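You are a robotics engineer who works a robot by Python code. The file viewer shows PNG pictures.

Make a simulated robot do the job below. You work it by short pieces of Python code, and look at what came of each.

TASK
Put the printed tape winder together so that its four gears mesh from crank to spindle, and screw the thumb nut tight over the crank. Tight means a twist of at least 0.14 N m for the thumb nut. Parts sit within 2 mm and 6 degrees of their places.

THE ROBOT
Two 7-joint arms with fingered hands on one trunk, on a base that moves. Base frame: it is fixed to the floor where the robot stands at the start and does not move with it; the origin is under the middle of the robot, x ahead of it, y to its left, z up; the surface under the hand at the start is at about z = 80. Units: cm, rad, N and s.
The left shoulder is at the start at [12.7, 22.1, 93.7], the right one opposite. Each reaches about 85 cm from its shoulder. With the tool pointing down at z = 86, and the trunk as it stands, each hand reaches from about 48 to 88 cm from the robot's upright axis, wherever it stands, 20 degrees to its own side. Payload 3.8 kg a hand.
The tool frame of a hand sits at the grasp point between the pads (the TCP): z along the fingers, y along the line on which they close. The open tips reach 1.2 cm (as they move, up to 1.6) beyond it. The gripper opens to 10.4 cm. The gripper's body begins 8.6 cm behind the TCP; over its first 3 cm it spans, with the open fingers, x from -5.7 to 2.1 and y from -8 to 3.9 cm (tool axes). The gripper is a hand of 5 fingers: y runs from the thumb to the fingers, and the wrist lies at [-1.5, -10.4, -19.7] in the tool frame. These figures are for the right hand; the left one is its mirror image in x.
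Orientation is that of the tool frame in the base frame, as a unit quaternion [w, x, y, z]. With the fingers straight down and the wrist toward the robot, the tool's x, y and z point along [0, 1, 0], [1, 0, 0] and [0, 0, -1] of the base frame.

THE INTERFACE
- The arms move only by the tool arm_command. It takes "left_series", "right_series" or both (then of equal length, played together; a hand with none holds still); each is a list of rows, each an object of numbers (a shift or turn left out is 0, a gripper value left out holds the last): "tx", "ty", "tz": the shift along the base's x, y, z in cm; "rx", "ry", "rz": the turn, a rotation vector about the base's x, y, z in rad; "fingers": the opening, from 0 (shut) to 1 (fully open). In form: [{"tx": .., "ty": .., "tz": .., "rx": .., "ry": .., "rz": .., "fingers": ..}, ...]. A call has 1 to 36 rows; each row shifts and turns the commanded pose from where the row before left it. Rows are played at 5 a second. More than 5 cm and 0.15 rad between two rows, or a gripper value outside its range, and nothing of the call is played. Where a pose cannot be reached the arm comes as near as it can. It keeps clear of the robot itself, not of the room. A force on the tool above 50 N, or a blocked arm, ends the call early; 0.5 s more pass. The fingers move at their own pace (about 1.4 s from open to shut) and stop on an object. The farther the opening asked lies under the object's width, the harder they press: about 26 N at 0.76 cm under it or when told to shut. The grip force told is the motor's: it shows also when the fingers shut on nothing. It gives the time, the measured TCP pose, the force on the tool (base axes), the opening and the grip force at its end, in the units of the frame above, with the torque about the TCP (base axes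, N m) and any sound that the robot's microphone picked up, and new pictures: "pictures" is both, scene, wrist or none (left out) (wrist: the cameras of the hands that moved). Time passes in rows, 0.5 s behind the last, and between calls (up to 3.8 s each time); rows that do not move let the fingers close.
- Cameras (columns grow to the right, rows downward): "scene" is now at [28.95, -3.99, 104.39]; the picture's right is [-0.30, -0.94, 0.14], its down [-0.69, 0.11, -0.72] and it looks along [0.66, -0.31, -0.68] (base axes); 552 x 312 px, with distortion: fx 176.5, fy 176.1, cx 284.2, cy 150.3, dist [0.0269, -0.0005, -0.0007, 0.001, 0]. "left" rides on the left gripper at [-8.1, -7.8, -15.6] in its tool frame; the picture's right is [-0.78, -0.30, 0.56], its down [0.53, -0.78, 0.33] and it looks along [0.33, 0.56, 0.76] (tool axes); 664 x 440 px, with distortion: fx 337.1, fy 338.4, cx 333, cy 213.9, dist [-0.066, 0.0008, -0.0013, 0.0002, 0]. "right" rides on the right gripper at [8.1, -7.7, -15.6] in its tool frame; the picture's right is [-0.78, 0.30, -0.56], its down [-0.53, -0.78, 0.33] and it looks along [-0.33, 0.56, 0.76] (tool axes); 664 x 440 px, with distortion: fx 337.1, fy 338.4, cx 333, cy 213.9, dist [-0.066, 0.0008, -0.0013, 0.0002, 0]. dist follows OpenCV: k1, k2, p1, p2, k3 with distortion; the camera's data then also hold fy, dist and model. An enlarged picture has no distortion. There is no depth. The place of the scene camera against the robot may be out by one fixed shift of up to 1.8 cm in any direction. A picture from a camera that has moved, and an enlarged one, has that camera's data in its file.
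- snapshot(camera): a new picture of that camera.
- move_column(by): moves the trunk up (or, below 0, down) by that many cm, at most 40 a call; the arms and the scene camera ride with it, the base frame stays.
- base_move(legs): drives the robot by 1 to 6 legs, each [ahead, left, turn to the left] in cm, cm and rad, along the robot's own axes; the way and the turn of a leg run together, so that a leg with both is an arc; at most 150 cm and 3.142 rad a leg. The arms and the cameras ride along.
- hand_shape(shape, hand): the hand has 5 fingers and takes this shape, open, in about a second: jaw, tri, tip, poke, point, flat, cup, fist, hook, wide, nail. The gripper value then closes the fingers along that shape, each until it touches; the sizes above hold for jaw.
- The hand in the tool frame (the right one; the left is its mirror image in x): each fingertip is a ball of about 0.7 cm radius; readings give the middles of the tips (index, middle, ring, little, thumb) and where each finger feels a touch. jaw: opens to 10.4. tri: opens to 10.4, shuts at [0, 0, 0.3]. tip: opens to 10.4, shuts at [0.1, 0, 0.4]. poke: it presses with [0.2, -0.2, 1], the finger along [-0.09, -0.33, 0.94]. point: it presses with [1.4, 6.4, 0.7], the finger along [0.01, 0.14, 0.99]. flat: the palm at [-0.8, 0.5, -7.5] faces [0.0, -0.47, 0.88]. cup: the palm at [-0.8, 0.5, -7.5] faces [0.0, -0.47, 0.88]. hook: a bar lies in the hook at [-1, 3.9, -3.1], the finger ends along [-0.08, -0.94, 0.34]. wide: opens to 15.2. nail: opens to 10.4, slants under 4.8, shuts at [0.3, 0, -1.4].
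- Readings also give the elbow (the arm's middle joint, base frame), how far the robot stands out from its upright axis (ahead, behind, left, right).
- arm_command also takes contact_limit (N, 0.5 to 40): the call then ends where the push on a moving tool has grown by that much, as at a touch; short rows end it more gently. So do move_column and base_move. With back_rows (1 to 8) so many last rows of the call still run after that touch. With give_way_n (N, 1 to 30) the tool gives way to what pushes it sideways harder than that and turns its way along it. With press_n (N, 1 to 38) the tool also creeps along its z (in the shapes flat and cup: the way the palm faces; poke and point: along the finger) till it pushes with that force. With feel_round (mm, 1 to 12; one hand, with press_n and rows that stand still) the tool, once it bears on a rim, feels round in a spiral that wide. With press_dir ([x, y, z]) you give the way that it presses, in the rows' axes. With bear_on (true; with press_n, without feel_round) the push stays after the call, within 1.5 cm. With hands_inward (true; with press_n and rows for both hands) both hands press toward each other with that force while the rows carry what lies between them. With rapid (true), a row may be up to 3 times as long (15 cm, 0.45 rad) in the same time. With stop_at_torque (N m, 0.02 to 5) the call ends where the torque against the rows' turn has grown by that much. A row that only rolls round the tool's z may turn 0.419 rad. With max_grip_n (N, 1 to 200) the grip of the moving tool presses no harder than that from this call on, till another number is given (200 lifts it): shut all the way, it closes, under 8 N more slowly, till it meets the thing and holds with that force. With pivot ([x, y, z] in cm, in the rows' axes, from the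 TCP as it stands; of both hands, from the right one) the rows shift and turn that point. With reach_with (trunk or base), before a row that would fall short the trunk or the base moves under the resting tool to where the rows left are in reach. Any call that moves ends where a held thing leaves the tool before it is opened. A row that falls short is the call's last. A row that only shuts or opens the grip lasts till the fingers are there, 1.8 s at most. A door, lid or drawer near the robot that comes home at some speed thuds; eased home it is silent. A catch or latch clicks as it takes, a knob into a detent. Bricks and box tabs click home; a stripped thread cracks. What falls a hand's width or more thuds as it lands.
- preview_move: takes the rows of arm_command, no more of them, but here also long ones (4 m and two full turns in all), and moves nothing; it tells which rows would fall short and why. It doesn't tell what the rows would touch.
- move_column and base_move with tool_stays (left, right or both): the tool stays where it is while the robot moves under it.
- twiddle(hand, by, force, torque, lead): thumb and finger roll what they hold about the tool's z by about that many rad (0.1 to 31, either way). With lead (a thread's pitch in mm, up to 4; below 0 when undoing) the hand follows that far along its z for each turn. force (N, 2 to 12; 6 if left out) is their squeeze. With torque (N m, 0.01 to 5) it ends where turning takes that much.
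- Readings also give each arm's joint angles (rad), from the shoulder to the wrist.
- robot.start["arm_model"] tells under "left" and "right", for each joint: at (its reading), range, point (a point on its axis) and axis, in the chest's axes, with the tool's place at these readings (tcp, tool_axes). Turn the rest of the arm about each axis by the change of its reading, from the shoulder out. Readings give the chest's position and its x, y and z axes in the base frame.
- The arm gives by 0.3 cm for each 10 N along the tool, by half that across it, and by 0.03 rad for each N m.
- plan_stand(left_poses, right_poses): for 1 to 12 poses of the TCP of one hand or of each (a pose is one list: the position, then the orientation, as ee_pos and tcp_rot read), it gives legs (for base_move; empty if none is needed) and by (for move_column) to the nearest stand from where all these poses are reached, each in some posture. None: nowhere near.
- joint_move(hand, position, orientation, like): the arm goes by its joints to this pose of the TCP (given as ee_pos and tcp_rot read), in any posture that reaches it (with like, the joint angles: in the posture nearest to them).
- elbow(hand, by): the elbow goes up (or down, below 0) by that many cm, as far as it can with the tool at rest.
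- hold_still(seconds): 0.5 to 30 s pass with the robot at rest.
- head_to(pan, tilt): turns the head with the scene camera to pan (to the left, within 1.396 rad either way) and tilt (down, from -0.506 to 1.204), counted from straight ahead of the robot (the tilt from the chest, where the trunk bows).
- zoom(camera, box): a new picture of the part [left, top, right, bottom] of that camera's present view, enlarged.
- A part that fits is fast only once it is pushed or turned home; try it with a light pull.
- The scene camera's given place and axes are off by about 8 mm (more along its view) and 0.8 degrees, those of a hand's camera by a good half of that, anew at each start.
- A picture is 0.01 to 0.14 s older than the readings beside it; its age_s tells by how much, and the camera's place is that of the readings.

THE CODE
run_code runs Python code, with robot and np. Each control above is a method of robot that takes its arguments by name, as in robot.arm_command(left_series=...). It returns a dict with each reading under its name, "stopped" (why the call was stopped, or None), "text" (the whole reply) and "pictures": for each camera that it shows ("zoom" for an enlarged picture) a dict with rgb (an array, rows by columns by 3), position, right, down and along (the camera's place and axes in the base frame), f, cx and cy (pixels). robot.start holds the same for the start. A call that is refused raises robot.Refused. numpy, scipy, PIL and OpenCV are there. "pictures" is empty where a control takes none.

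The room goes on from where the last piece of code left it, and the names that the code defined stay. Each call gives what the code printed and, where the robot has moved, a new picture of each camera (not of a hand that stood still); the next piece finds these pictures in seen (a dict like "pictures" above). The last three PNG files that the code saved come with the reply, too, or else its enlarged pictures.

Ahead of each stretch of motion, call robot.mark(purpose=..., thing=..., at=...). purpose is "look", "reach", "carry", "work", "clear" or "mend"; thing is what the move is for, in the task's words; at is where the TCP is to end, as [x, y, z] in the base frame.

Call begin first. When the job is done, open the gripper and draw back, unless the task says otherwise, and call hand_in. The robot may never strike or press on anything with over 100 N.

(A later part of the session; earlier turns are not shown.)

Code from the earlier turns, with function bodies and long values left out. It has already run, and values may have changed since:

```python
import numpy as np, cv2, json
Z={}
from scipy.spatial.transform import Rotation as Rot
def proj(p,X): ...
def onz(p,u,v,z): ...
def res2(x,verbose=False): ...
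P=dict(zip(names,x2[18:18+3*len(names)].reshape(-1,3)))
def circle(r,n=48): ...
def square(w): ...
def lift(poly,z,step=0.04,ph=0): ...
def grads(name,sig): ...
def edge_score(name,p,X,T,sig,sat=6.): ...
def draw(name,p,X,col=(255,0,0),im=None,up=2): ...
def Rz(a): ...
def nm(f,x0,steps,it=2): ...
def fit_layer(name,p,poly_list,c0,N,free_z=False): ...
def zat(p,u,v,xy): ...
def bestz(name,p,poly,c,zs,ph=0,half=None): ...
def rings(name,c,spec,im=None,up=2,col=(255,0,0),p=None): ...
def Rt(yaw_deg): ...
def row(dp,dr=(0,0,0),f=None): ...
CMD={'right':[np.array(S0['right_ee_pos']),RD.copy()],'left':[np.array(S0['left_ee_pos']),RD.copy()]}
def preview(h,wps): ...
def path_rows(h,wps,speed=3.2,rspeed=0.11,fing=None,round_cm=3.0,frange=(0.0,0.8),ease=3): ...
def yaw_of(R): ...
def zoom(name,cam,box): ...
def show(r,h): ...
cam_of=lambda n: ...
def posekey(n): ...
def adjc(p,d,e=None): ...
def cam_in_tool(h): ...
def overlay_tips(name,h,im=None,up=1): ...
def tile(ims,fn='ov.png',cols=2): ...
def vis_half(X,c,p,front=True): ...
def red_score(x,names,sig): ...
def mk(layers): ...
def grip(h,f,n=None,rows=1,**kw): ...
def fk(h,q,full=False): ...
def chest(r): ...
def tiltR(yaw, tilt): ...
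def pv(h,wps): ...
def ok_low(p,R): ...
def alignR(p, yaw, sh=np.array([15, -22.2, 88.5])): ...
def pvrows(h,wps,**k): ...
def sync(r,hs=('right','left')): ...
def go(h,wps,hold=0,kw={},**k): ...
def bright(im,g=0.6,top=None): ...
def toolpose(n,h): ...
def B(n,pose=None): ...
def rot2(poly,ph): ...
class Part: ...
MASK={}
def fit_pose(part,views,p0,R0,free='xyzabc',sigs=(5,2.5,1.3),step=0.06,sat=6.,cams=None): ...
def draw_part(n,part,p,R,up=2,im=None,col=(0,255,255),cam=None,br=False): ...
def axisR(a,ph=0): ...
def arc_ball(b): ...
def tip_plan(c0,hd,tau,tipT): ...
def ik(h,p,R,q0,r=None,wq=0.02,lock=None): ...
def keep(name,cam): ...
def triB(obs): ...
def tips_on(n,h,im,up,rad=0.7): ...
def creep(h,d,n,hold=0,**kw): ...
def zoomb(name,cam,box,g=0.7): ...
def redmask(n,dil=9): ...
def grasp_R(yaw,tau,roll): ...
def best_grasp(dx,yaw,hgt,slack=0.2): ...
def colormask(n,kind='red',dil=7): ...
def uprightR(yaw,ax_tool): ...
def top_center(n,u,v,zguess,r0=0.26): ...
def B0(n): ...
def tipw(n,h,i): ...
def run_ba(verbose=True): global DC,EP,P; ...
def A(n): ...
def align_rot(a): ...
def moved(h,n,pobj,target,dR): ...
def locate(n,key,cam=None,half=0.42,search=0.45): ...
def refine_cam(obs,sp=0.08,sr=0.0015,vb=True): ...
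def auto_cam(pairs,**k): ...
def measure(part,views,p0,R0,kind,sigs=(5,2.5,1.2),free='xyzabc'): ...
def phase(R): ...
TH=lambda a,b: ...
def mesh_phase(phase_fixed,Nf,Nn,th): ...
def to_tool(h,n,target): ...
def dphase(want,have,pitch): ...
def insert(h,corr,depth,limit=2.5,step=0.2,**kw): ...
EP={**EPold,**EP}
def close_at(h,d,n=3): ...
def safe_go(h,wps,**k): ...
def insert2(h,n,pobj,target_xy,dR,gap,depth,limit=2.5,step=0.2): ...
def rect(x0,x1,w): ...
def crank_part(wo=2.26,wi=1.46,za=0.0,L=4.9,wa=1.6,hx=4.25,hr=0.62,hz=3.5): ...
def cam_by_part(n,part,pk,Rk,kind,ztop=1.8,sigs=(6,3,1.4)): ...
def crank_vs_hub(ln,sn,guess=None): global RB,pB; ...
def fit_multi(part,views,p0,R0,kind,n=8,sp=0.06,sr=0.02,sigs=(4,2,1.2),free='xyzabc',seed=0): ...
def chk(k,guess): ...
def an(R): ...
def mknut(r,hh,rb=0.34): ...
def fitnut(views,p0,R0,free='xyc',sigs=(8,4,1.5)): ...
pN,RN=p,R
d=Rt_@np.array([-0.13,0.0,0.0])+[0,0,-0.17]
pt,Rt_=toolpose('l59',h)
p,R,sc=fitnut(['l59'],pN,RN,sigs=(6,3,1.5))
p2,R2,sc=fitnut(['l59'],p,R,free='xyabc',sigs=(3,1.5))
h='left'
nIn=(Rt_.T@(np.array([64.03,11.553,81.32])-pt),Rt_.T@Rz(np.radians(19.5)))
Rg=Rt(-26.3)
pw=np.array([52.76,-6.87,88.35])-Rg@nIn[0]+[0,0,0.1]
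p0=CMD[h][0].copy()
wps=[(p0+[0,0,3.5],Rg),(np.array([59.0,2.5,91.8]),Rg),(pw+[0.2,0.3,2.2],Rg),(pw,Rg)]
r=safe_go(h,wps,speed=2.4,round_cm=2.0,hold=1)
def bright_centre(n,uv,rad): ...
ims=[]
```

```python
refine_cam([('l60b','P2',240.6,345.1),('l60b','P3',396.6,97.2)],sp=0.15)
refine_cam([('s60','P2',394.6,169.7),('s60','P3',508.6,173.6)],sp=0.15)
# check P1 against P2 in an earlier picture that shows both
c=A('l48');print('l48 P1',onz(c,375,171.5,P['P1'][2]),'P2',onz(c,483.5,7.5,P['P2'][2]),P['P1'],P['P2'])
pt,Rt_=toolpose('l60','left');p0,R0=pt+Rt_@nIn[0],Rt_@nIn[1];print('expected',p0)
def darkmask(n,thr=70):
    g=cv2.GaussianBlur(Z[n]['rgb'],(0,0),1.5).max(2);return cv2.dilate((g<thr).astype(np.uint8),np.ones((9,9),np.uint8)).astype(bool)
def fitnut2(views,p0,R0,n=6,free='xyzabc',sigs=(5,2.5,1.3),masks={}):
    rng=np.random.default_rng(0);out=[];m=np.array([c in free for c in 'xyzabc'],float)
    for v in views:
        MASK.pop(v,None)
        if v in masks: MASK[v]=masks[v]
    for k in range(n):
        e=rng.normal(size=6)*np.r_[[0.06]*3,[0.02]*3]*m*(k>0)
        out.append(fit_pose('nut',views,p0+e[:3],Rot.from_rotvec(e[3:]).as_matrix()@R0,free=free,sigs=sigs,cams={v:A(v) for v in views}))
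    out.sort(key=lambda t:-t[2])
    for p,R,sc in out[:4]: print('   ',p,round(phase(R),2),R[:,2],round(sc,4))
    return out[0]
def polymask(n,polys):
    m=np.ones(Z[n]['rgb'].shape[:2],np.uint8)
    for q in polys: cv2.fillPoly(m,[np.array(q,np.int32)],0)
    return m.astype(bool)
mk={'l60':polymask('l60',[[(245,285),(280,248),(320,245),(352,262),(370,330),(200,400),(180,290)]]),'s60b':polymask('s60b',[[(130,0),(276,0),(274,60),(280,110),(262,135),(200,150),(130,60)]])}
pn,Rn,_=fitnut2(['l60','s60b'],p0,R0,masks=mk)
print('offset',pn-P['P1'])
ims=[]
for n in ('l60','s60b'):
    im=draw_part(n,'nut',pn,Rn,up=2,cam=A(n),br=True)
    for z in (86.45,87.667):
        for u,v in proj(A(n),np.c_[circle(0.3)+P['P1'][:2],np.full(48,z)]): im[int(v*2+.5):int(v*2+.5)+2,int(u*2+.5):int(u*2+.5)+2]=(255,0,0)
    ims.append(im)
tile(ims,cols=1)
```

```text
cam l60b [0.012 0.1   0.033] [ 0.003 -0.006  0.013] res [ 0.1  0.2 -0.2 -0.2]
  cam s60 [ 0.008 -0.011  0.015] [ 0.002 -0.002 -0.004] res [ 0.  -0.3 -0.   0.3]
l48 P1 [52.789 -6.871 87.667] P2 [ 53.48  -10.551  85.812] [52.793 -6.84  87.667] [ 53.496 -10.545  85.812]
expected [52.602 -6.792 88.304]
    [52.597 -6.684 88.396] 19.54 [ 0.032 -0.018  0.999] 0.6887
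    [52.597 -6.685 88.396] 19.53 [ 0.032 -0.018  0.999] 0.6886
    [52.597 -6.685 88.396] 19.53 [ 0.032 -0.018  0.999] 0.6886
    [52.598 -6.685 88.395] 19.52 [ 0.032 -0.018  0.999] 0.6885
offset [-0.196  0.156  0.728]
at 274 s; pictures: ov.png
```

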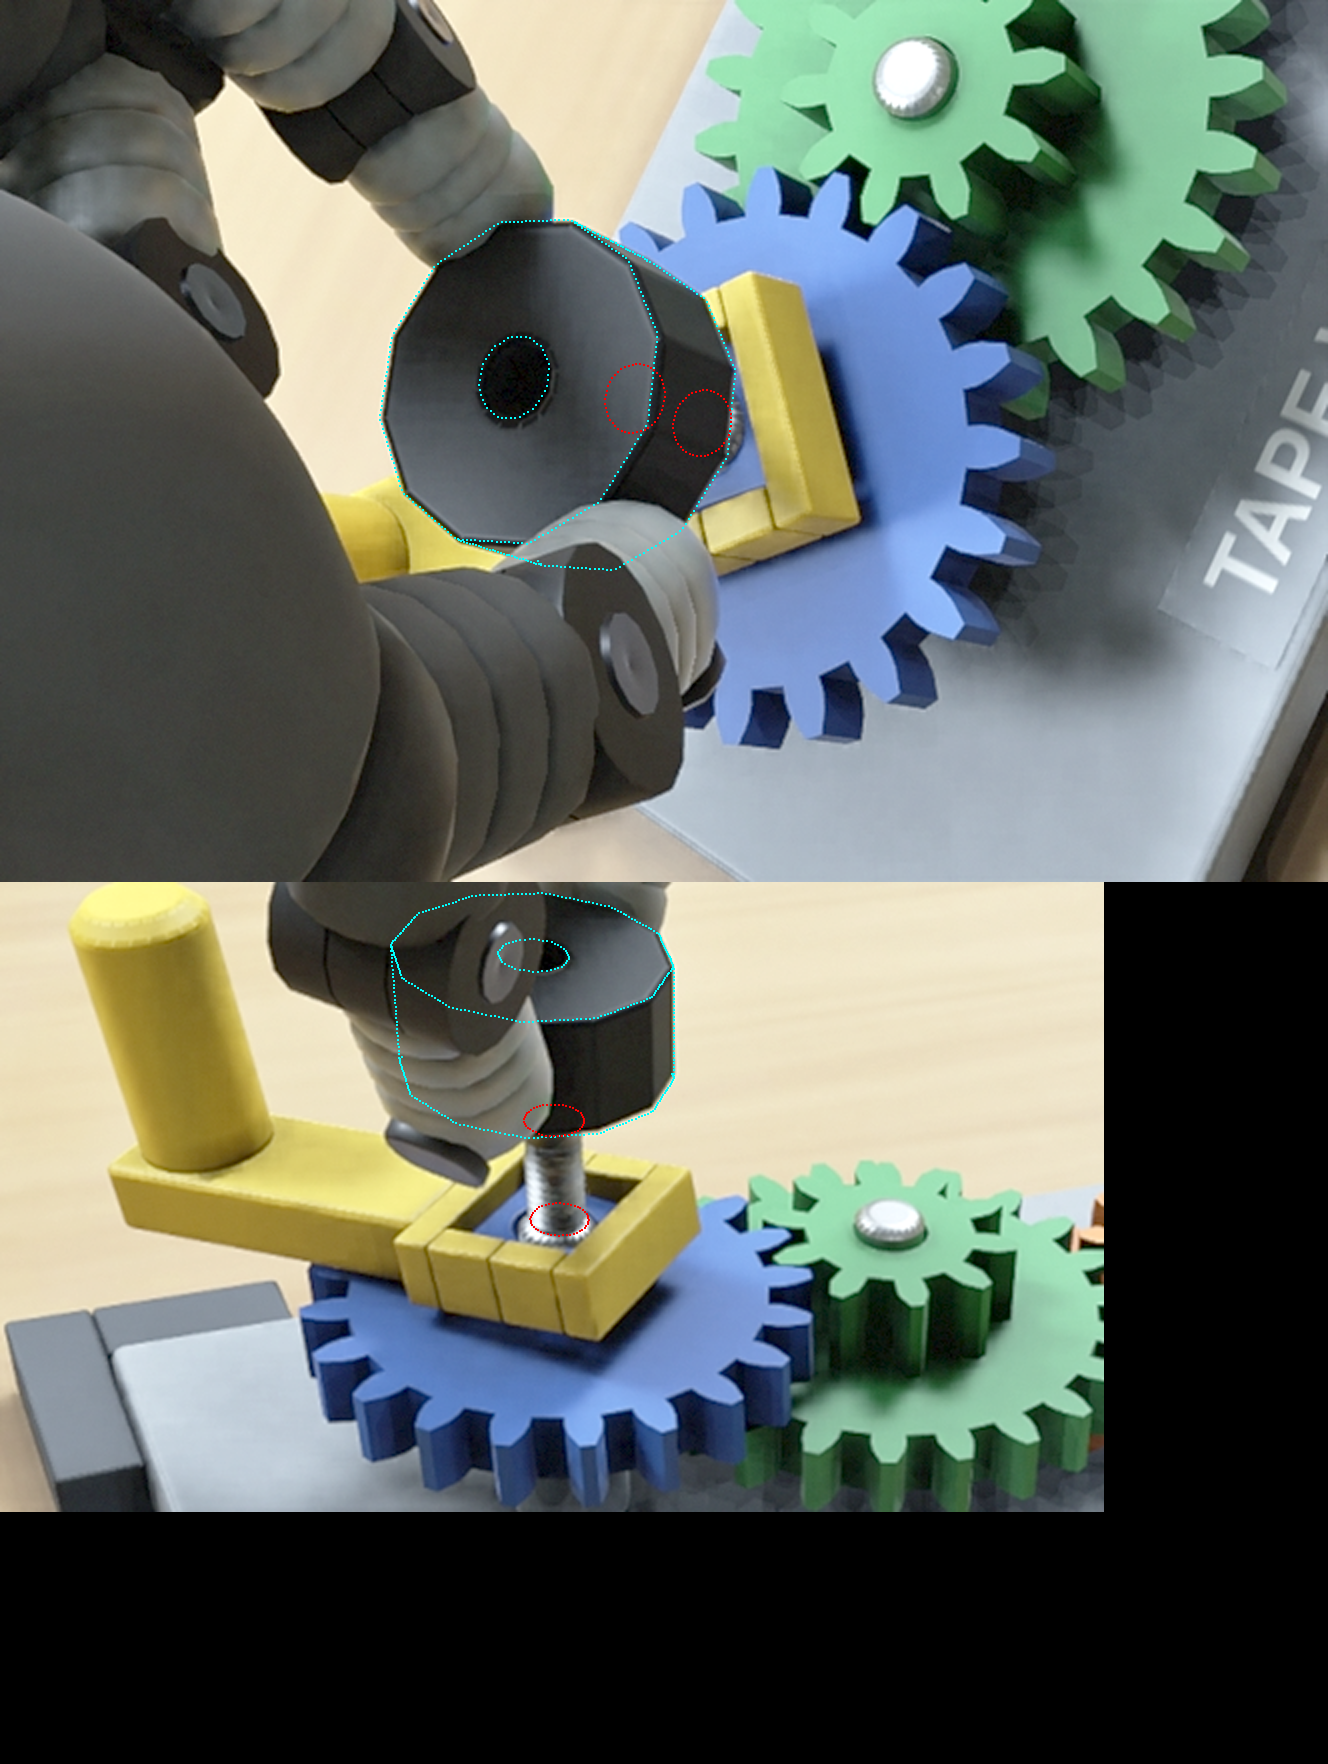

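```python
h='left';P1=np.array([52.797,-6.85,87.667])
dR=align_rot(Rn[:,2])
p_,R_=moved(h,'l60',pn,P1+[0,0,0.2],dR);d=p_-CMD[h][0];print(d)
robot.mark(purpose='carry',thing='thumb nut',at=[float(x) for x in p_-[0,0,0.3]])
rv=Rot.from_matrix(dR).as_rotvec()
r=robot.arm_command(left_series=[row([d[0]*.6,d[1]*.6,d[2]*.3],rv*.6),row([d[0]*.4,d[1]*.4,d[2]*.4],rv*.4),row([0,0,d[2]*.3]),row([0,0,0])],contact_limit=2.5)
if r['stopped']: sync(r,(h,))
else: CMD[h]=[p_,R_]
show(r,h)
pt,Rt_=toolpose('l60',h);nIn=(Rt_.T@(pn-pt),Rt_.T@Rn)
def white_centre(n,uv,rad):
    g=cv2.GaussianBlur(Z[n]['rgb'],(0,0),0.8).astype(float).min(2);H,W=g.shape;yy,xx=np.mgrid[:H,:W];uv=np.array(uv,float)
    m=((xx-uv[0])**2+(yy-uv[1])**2<(1.6*rad)**2)
    k=cv2.getStructuringElement(cv2.MORPH_ELLIPSE,(int(rad*1.5)|1,)*2).astype(np.float32);s=cv2.filter2D(g,-1,k/k.sum());s[~m]=0
    s2=np.clip(s-(s.max()-4),0,None);return np.array([(xx*s2).sum(),(yy*s2).sum()])/s2.sum()
def nutchk(k,guess=None,mks=None):
    ln,lb,sn=f'l{k}',f'l{k}b',f's{k}'
    zoom(lb,'left',[365,145,455,245]);zoom(ln,'left',[280,215,440,345]);zoom(sn,'scene',[216,96,256,136])
    o=[]
    for key in ('P2','P3'):
        c=B(lb);uv=proj(c,P[key])[0];rad=0.25*c['f']/np.linalg.norm(P[key]-c['position']);uv=white_centre(lb,uv,rad);o.append((lb,key,*uv))
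    refine_cam(o,sp=0.15)
    EP[posekey(sn)]=EP[posekey('s60')]
    pt,Rt_=toolpose(ln,'left');p0,R0=guess or (pt+Rt_@nIn[0],Rt_@nIn[1])
    p,R,_=fitnut2([ln,sn],p0,R0,masks={ln:mk['l60'],sn:polymask(sn,[[(130,0),(276,0),(274,60),(282,110),(275,160),(200,190),(130,60)]])} if mks is None else mks)
    print('offset',p-P1)
    ims=[]
    for n in (ln,sn):
        im=draw_part(n,'nut',p,R,up=2,cam=A(n),br=True)
        for c_,z in ((P1,86.45),(P1,87.667),(P['P2'],P['P2'][2])):
            for u,v in proj(A(n),np.c_[circle(0.3)+c_[:2],np.full(48,z)]):
                if u>0 and v>0: im[int(v*2+.5):int(v*2+.5)+2,int(u*2+.5):int(u*2+.5)+2]=(255,0,0)
        ims.append(im)
    tile(ims,cols=1);return p,R
pn,Rn=nutchk(61)
```

```text
[ 0.165 -0.146 -0.531]
t 275.5 stopped None | pos [52.79, -6.82, 88.97] cmd [52.83  -6.972 89.089] yaw -26.1/-26.3 z [ 0.033 -0.019 -0.999] F [0.6, 0.2, 0.0] T [0.01, -0.01, 0.01] w 2.37 grip 2.7
   tips [[0.02, 1.93, 0.39], [0.94, -0.42, -5.3], [2.52, -0.65, -6.04], [3.55, -0.73, -6.58], [-0.02, -1.75, 0.3]] q [2.093, 0.372, -1.234, 1.833, 1.176, -1.524, 0.965] {'left_touch': [[0.02, 1.33, 0.42], None, None, None, [0.01, -1.15, 0.26]]}
  cam l61b [-0.177  0.127  0.292] [ 0.006  0.006 -0.01 ] res [-0.8  0.5  0.8 -0.4]
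    [53.035 -6.664 87.774] 17.91 [-0.04   0.009  0.999] 0.5499
    [53.035 -6.664 87.774] 17.9 [-0.04   0.009  0.999] 0.5496
    [53.03  -6.668 87.784] 18.17 [-0.041  0.011  0.999] 0.5493
    [52.975 -6.676 87.841] 19.28 [-0.024 -0.001  1.   ] 0.5395
offset [0.238 0.186 0.107]
at 276 s; pictures: scene, left, l61.png, s61.png, ov.png
```

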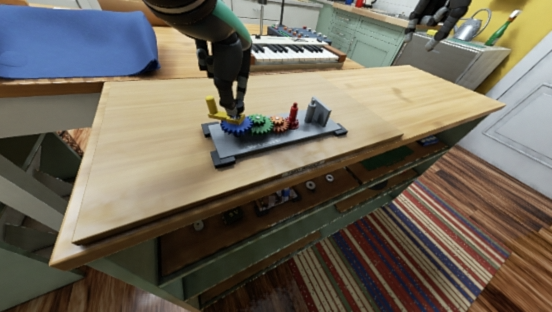

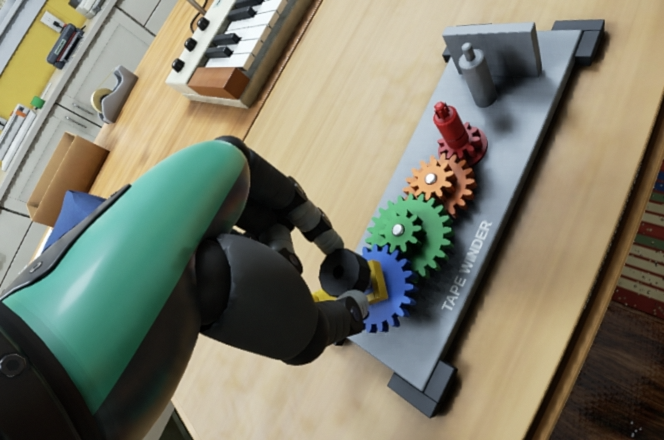

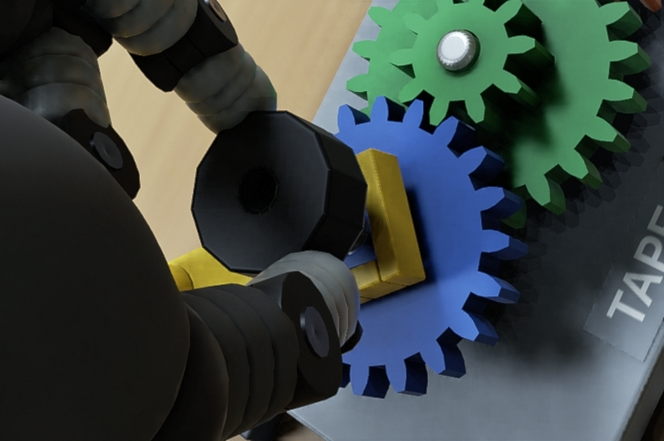

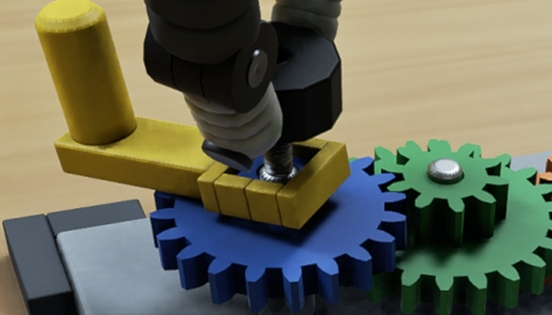

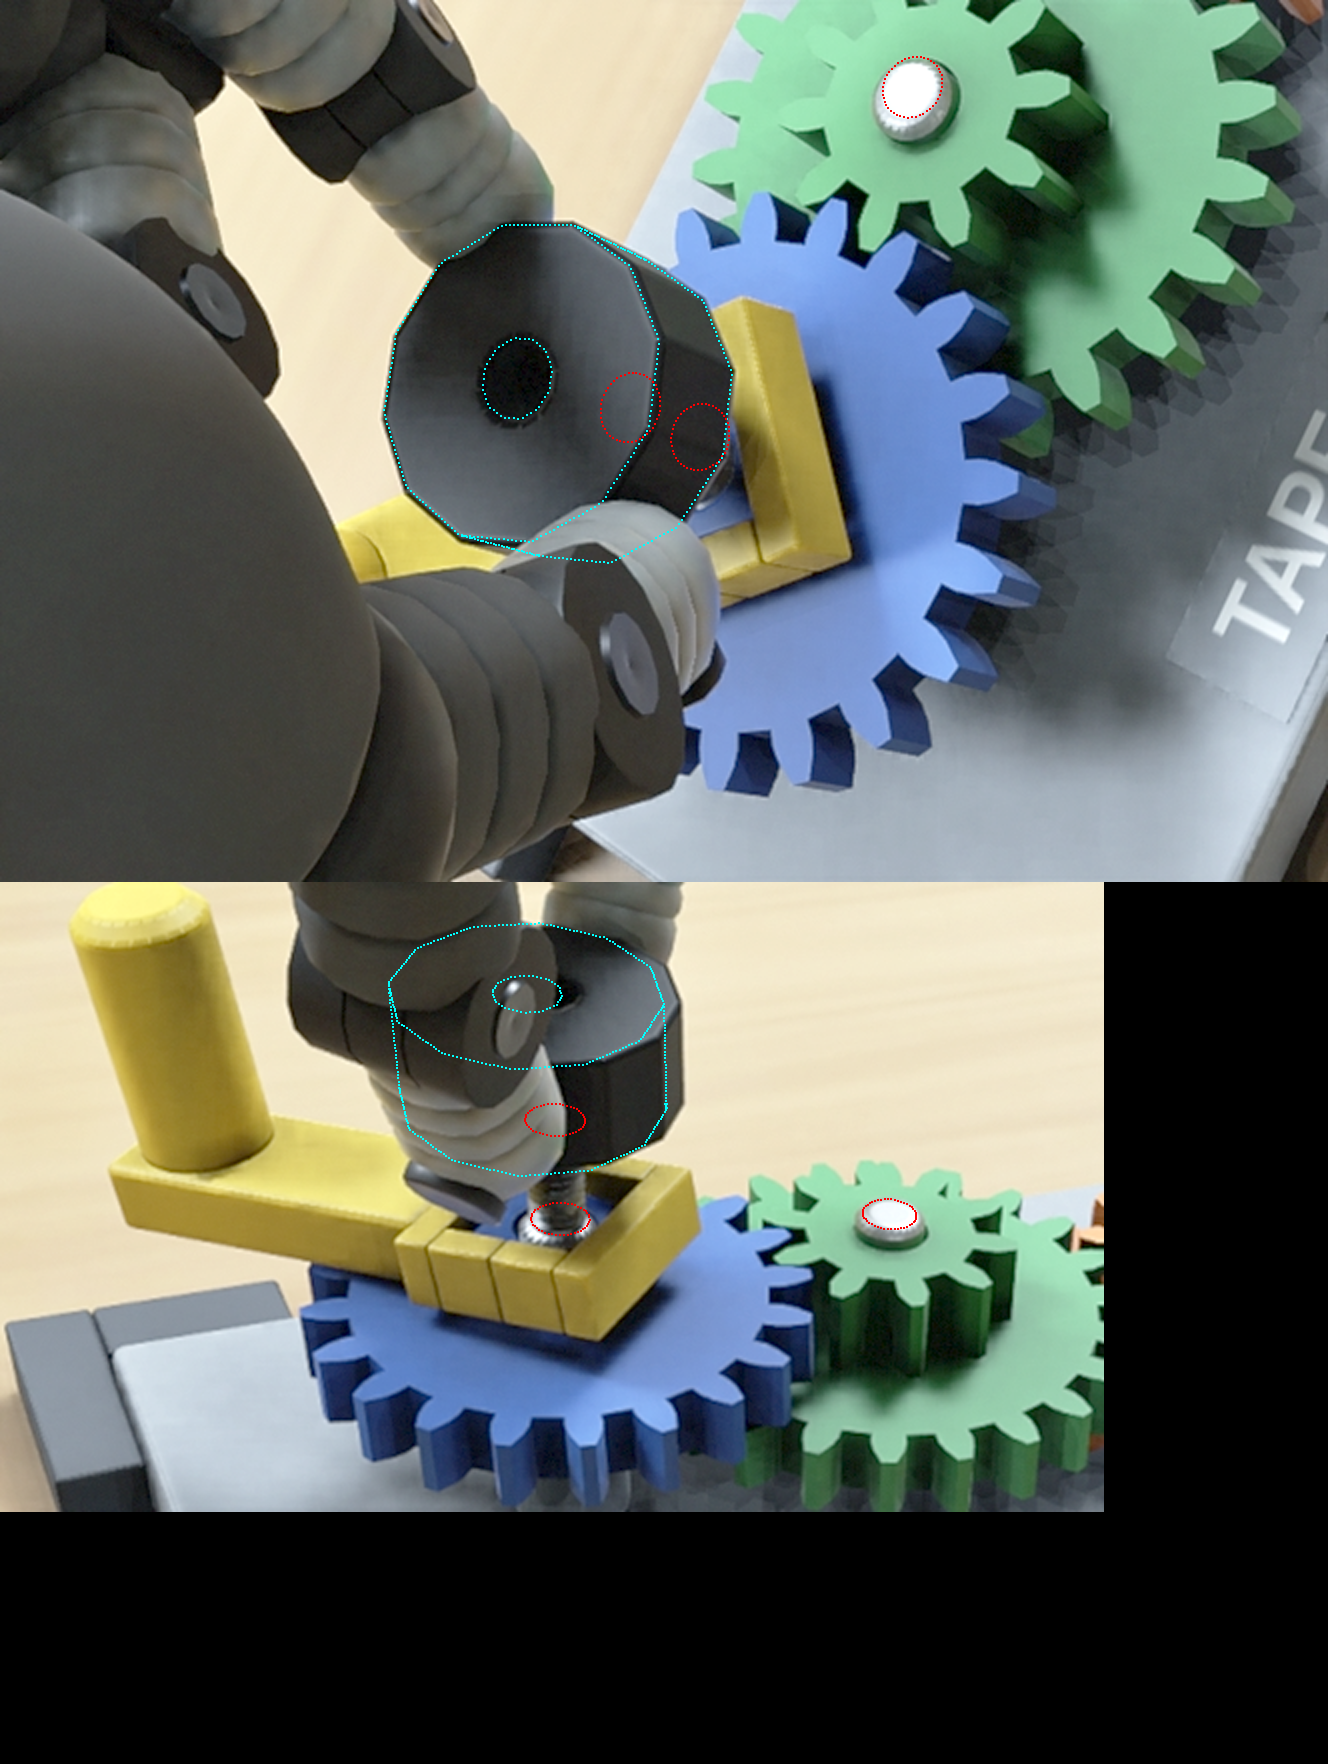

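```python
n='l61b';cam=B(n);ims=[]
for k in ('P2','P3'):
    uv=proj(cam,P[k])[0];u0,v0=int(uv[0])-45,int(uv[1])-45
    crop=cv2.resize(Z[n]['rgb'][v0:v0+90,u0:u0+90],None,fx=6,fy=6,interpolation=cv2.INTER_CUBIC)
    cv2.drawMarker(crop,(int((uv[0]-u0+.5)*6),int((uv[1]-v0+.5)*6)),(255,0,0),cv2.MARKER_CROSS,14,1);ims.append(crop);print(k,uv,u0,v0)
tile(ims)
```

```text
P2 [270.279 371.667] 225 326
P3 [417.163 146.332] 372 101
at 276 s; pictures: ov.png
```

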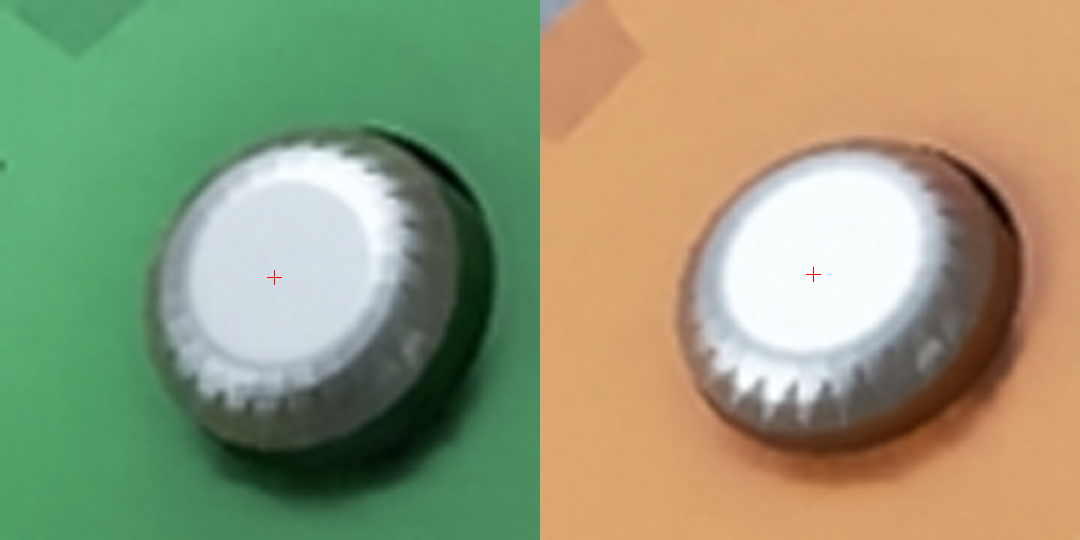

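```python
def nutfit(k,p2uv,guess=None,mks=None):
    ln,lb,sn=f'l{k}',f'l{k}b',f's{k}'
    refine_cam([(lb,'P2',*p2uv)],sp=0.1)
    EP[posekey(sn)]=EP[posekey('s60')]
    pt,Rt_=toolpose(ln,'left');p0,R0=guess or (pt+Rt_@nIn[0],Rt_@nIn[1])
    p,R,_=fitnut2([ln,sn],p0,R0,masks={ln:mk['l60'],sn:polymask(sn,[[(130,0),(276,0),(274,60),(284,110),(280,160),(200,190),(130,60)]])} if mks is None else mks)
    print('offset',p-P1)
    ims=[]
    for n in (ln,sn):
        im=draw_part(n,'nut',p,R,up=2,cam=A(n),br=True)
        for c_,z in ((P1,86.45),(P1,87.667),(P['P2'],P['P2'][2])):
            for u,v in proj(A(n),np.c_[circle(0.3)+c_[:2],np.full(48,z)]):
                if u>0 and v>0: im[int(v*2+.5):int(v*2+.5)+2,int(u*2+.5):int(u*2+.5)+2]=(255,0,0)
        ims.append(im)
    tile(ims,cols=1);return p,R
pn,Rn=nutfit(61,(271.0,371.0))
```

```text
cam l61b [0.002 0.012 0.001] [ 0.003 -0.001  0.002] res [-0.  0.]
    [52.975 -6.833 87.806] 20.11 [-0.009  0.004  1.   ] 0.6904
    [52.975 -6.833 87.806] 20.11 [-0.009  0.004  1.   ] 0.6904
    [52.975 -6.833 87.805] 20.11 [-0.009  0.004  1.   ] 0.6904
    [52.975 -6.833 87.805] 20.12 [-0.009  0.004  1.   ] 0.6904
offset [0.178 0.017 0.139]
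at 276 s; pictures: ov.png
```

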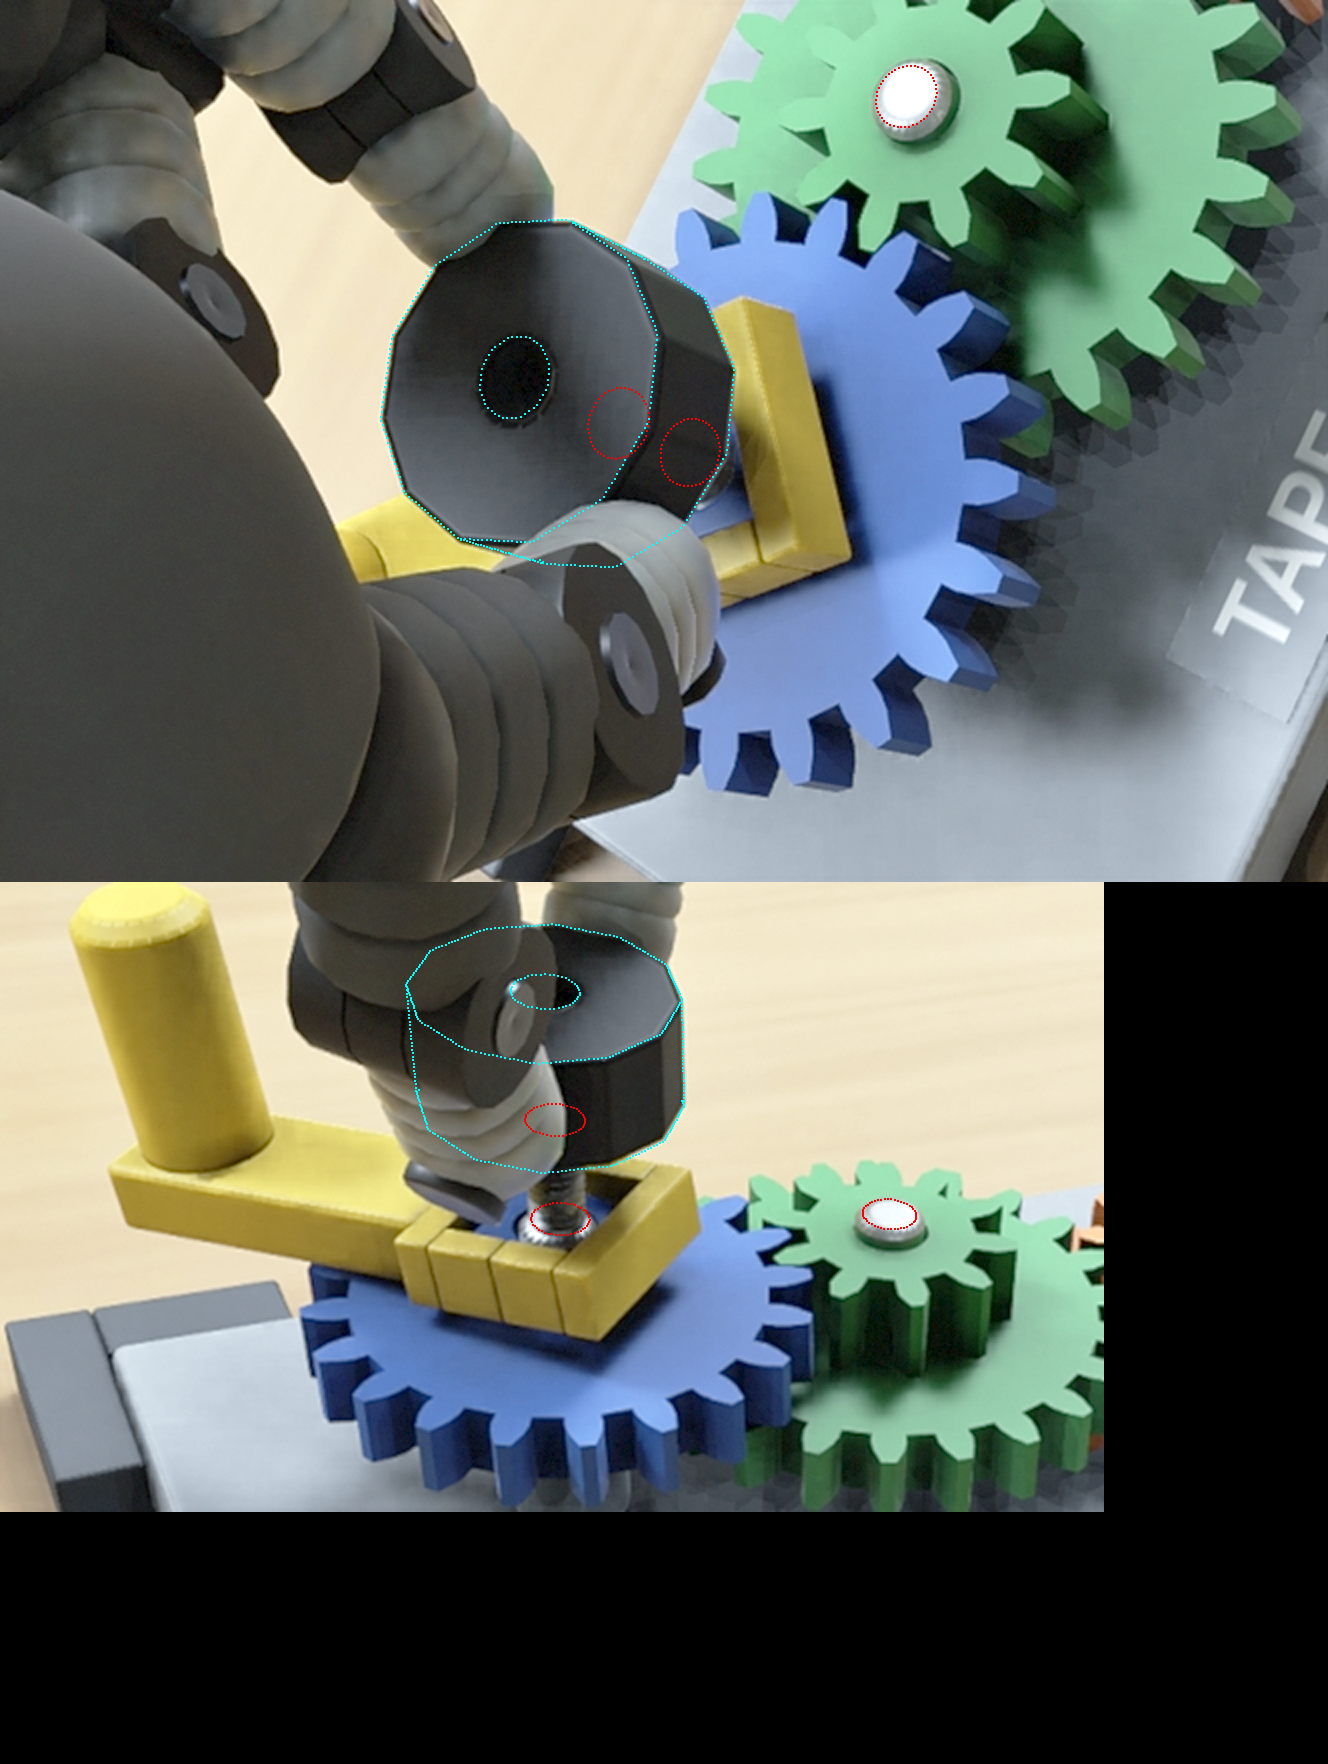

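```python
h='left'
pt,Rt_=toolpose('l61',h);nIn=(Rt_.T@(pn-pt),Rt_.T@Rn);print(nIn[0])
T2=Z['l61b']['rgb'][371-27:371+33,271-26:271+36].copy();T2o=(26.0,27.0)
def findP2(n):
    uv=proj(B(n),P['P2'])[0];u0,v0=int(uv[0])-60,int(uv[1])-60;S=Z[n]['rgb'][v0:v0+125,u0:u0+125]
    f=lambda im:(im.min(2).astype(np.float32)/(im.max(2).astype(np.float32)+5))
    m=cv2.matchTemplate(f(S),f(T2),cv2.TM_CCOEFF_NORMED);j,i=np.unravel_index(m.argmax(),m.shape)
    sub=lambda a,b,c:0.5*(a-c)/(a-2*b+c)
    return (u0+i+sub(*m[j,i-1:i+2])+T2o[0],v0+j+sub(*m[j-1:j+2,i])+T2o[1]),m.max()
def nutchk(k,**kw):
    ln,lb,sn=f'l{k}',f'l{k}b',f's{k}'
    zoom(lb,'left',[365,145+kw.pop('dv',10),455,255]);zoom(ln,'left',[280,215,440,345]);zoom(sn,'scene',[216,96,256,136])
    uv,mx=findP2(lb);print('P2',uv,mx);return nutfit(k,uv,**kw)
d=np.r_[P1[:2]-pn[:2],-0.06]
r=creep(h,d,2,hold=1,contact_limit=2.5)
pn,Rn=nutchk(62)
```

```text
[0.049 0.135 1.195]
t 276.5 stopped None | pos [52.47, -6.9, 88.95] cmd [52.653 -6.989 89.029] yaw -26.1/-26.3 z [ 0.033 -0.019 -0.999] F [0.2, -0.6, 0.7] T [0.02, 0.03, 0.02] w 2.46 grip 2.8
   tips [[0.02, 1.93, 0.39], [0.94, -0.42, -5.3], [2.44, -0.7, -6.01], [3.55, -0.73, -6.58], [-0.13, -1.87, 0.32]] q [2.091, 0.37, -1.234, 1.838, 1.176, -1.527, 0.972] {'left_touch': [[0.09, 1.39, 0.38], None, None, None, [0.02, -1.11, 0.3]]}
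P2 (np.float64(254.1723808348179), np.float64(322.49726617336273)) 0.98218936
  cam l62b [0.003 0.057 0.001] [ 0.011 -0.001  0.007] res [-0.   0.1]
    [52.652 -6.891 87.795] 44.81 [-0.015  0.032  0.999] 0.6648
    [52.672 -6.875 87.785] 18.58 [-0.009  0.007  1.   ] 0.6589
    [52.671 -6.874 87.786] 18.3 [-0.008  0.006  1.   ] 0.6589
    [52.642 -6.901 87.815] 42.82 [-0.018  0.035  0.999] 0.6461
offset [-0.145 -0.041  0.128]
at 276 s; pictures: scene, l62.png, s62.png, ov.png
```

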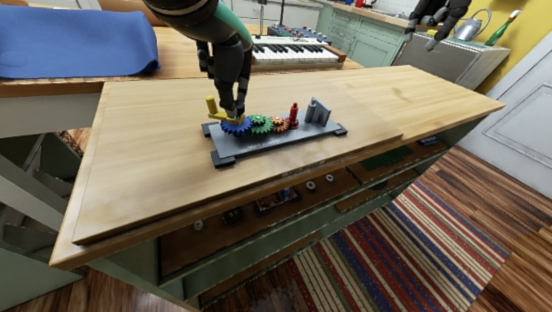

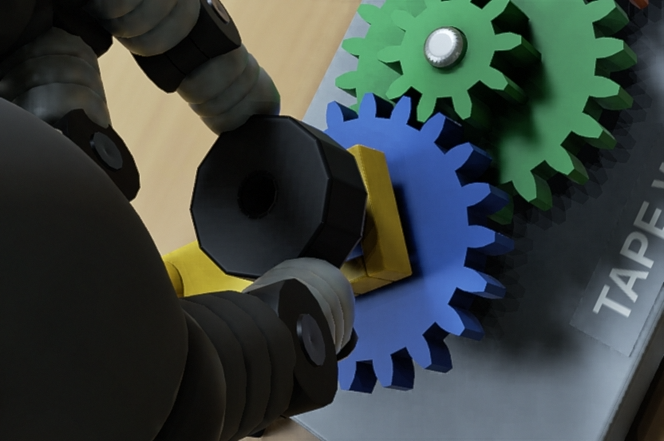

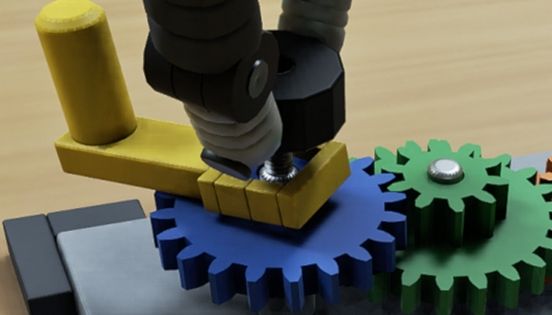

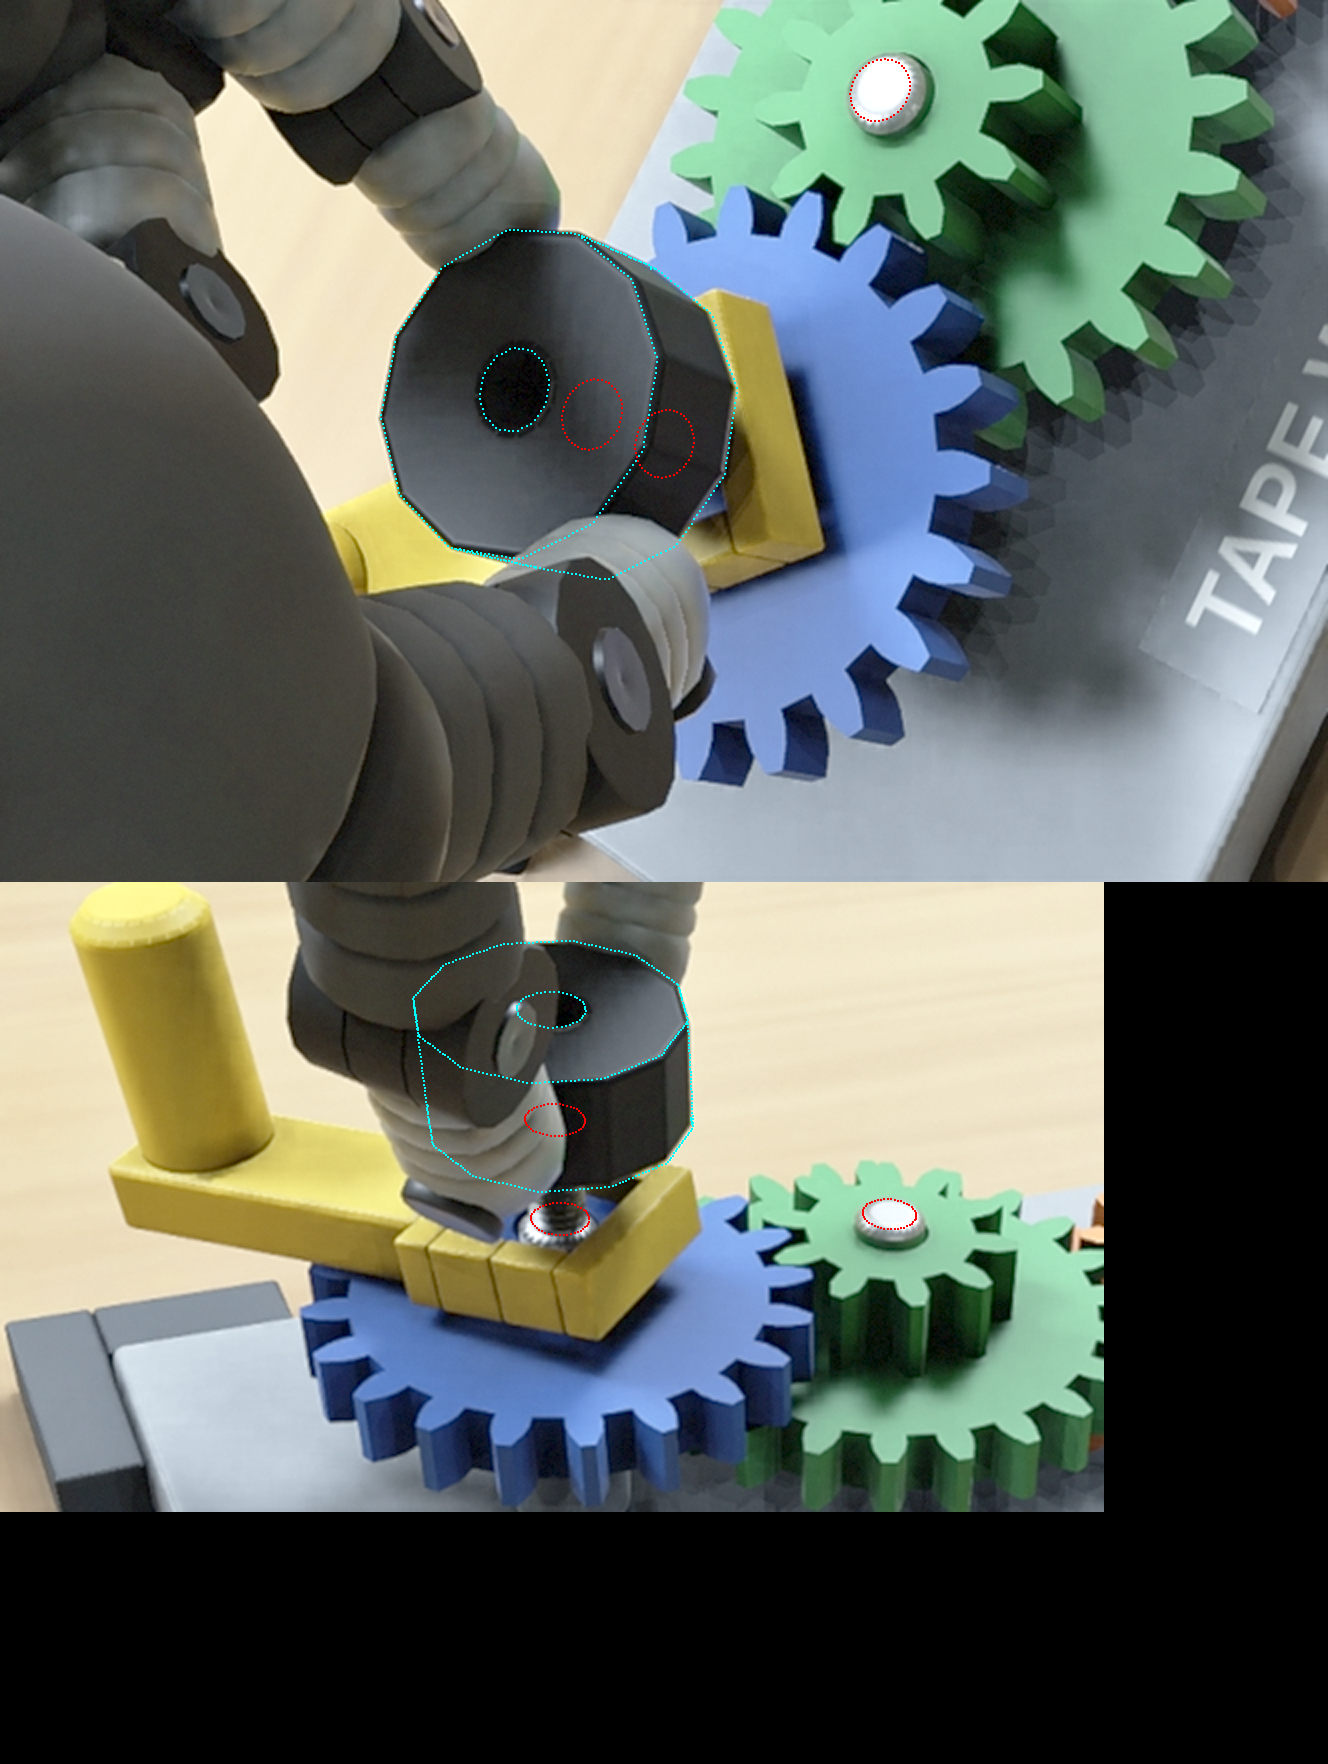

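```python
h='left'
pt,Rt_=toolpose('l62',h);Rn=Rn@Rz(np.radians(-30));nIn=(Rt_.T@(pn-pt),Rt_.T@Rn);print(nIn[0])
d=np.array([0.11,0.03,-0.03])
r=creep(h,d,2,hold=3,contact_limit=2.5)
pn,Rn=nutchk(63)
```

```text
[0.082 0.025 1.153]
t 277.6 stopped None | pos [52.66, -6.83, 88.88] cmd [52.763 -6.959 88.999] yaw -26.1/-26.3 z [ 0.033 -0.019 -0.999] F [0.4, 0.1, 0.2] T [-0.03, 0.01, 0.04] w 2.53 grip 3.3
   tips [[0.02, 1.93, 0.39], [0.94, -0.42, -5.3], [2.44, -0.7, -6.01], [3.55, -0.73, -6.58], [0.0, -1.8, 0.27]] q [2.091, 0.368, -1.234, 1.834, 1.175, -1.525, 0.97] {'left_mean force': [0.01, 0.04, -0.05], 'left_touch': [[-0.03, 1.43, 0.42], None, None, None, [0.04, -1.12, 0.31]], 'right_mean force': [-0.02, 0.0, -0.11]}
P2 (np.float64(257.8904819563031), np.float64(329.22020450234413)) 0.9914831
  cam l63b [ 0.006 -0.034  0.004] [-0.007 -0.002 -0.005] res [ 0. -0.]
    [52.801 -6.961 87.824] 46.14 [-0.011  0.024  1.   ] 0.6775
    [52.799 -6.963 87.825] 46.16 [-0.01   0.026  1.   ] 0.6704
    [52.819 -6.954 87.817] 19.04 [-0.003  0.003  1.   ] 0.6688
    [52.792 -6.963 87.833] 45.91 [-0.007  0.024  1.   ] 0.6682
offset [ 0.004 -0.111  0.157]
at 278 s; pictures: scene, l63.png, s63.png, ov.png
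```

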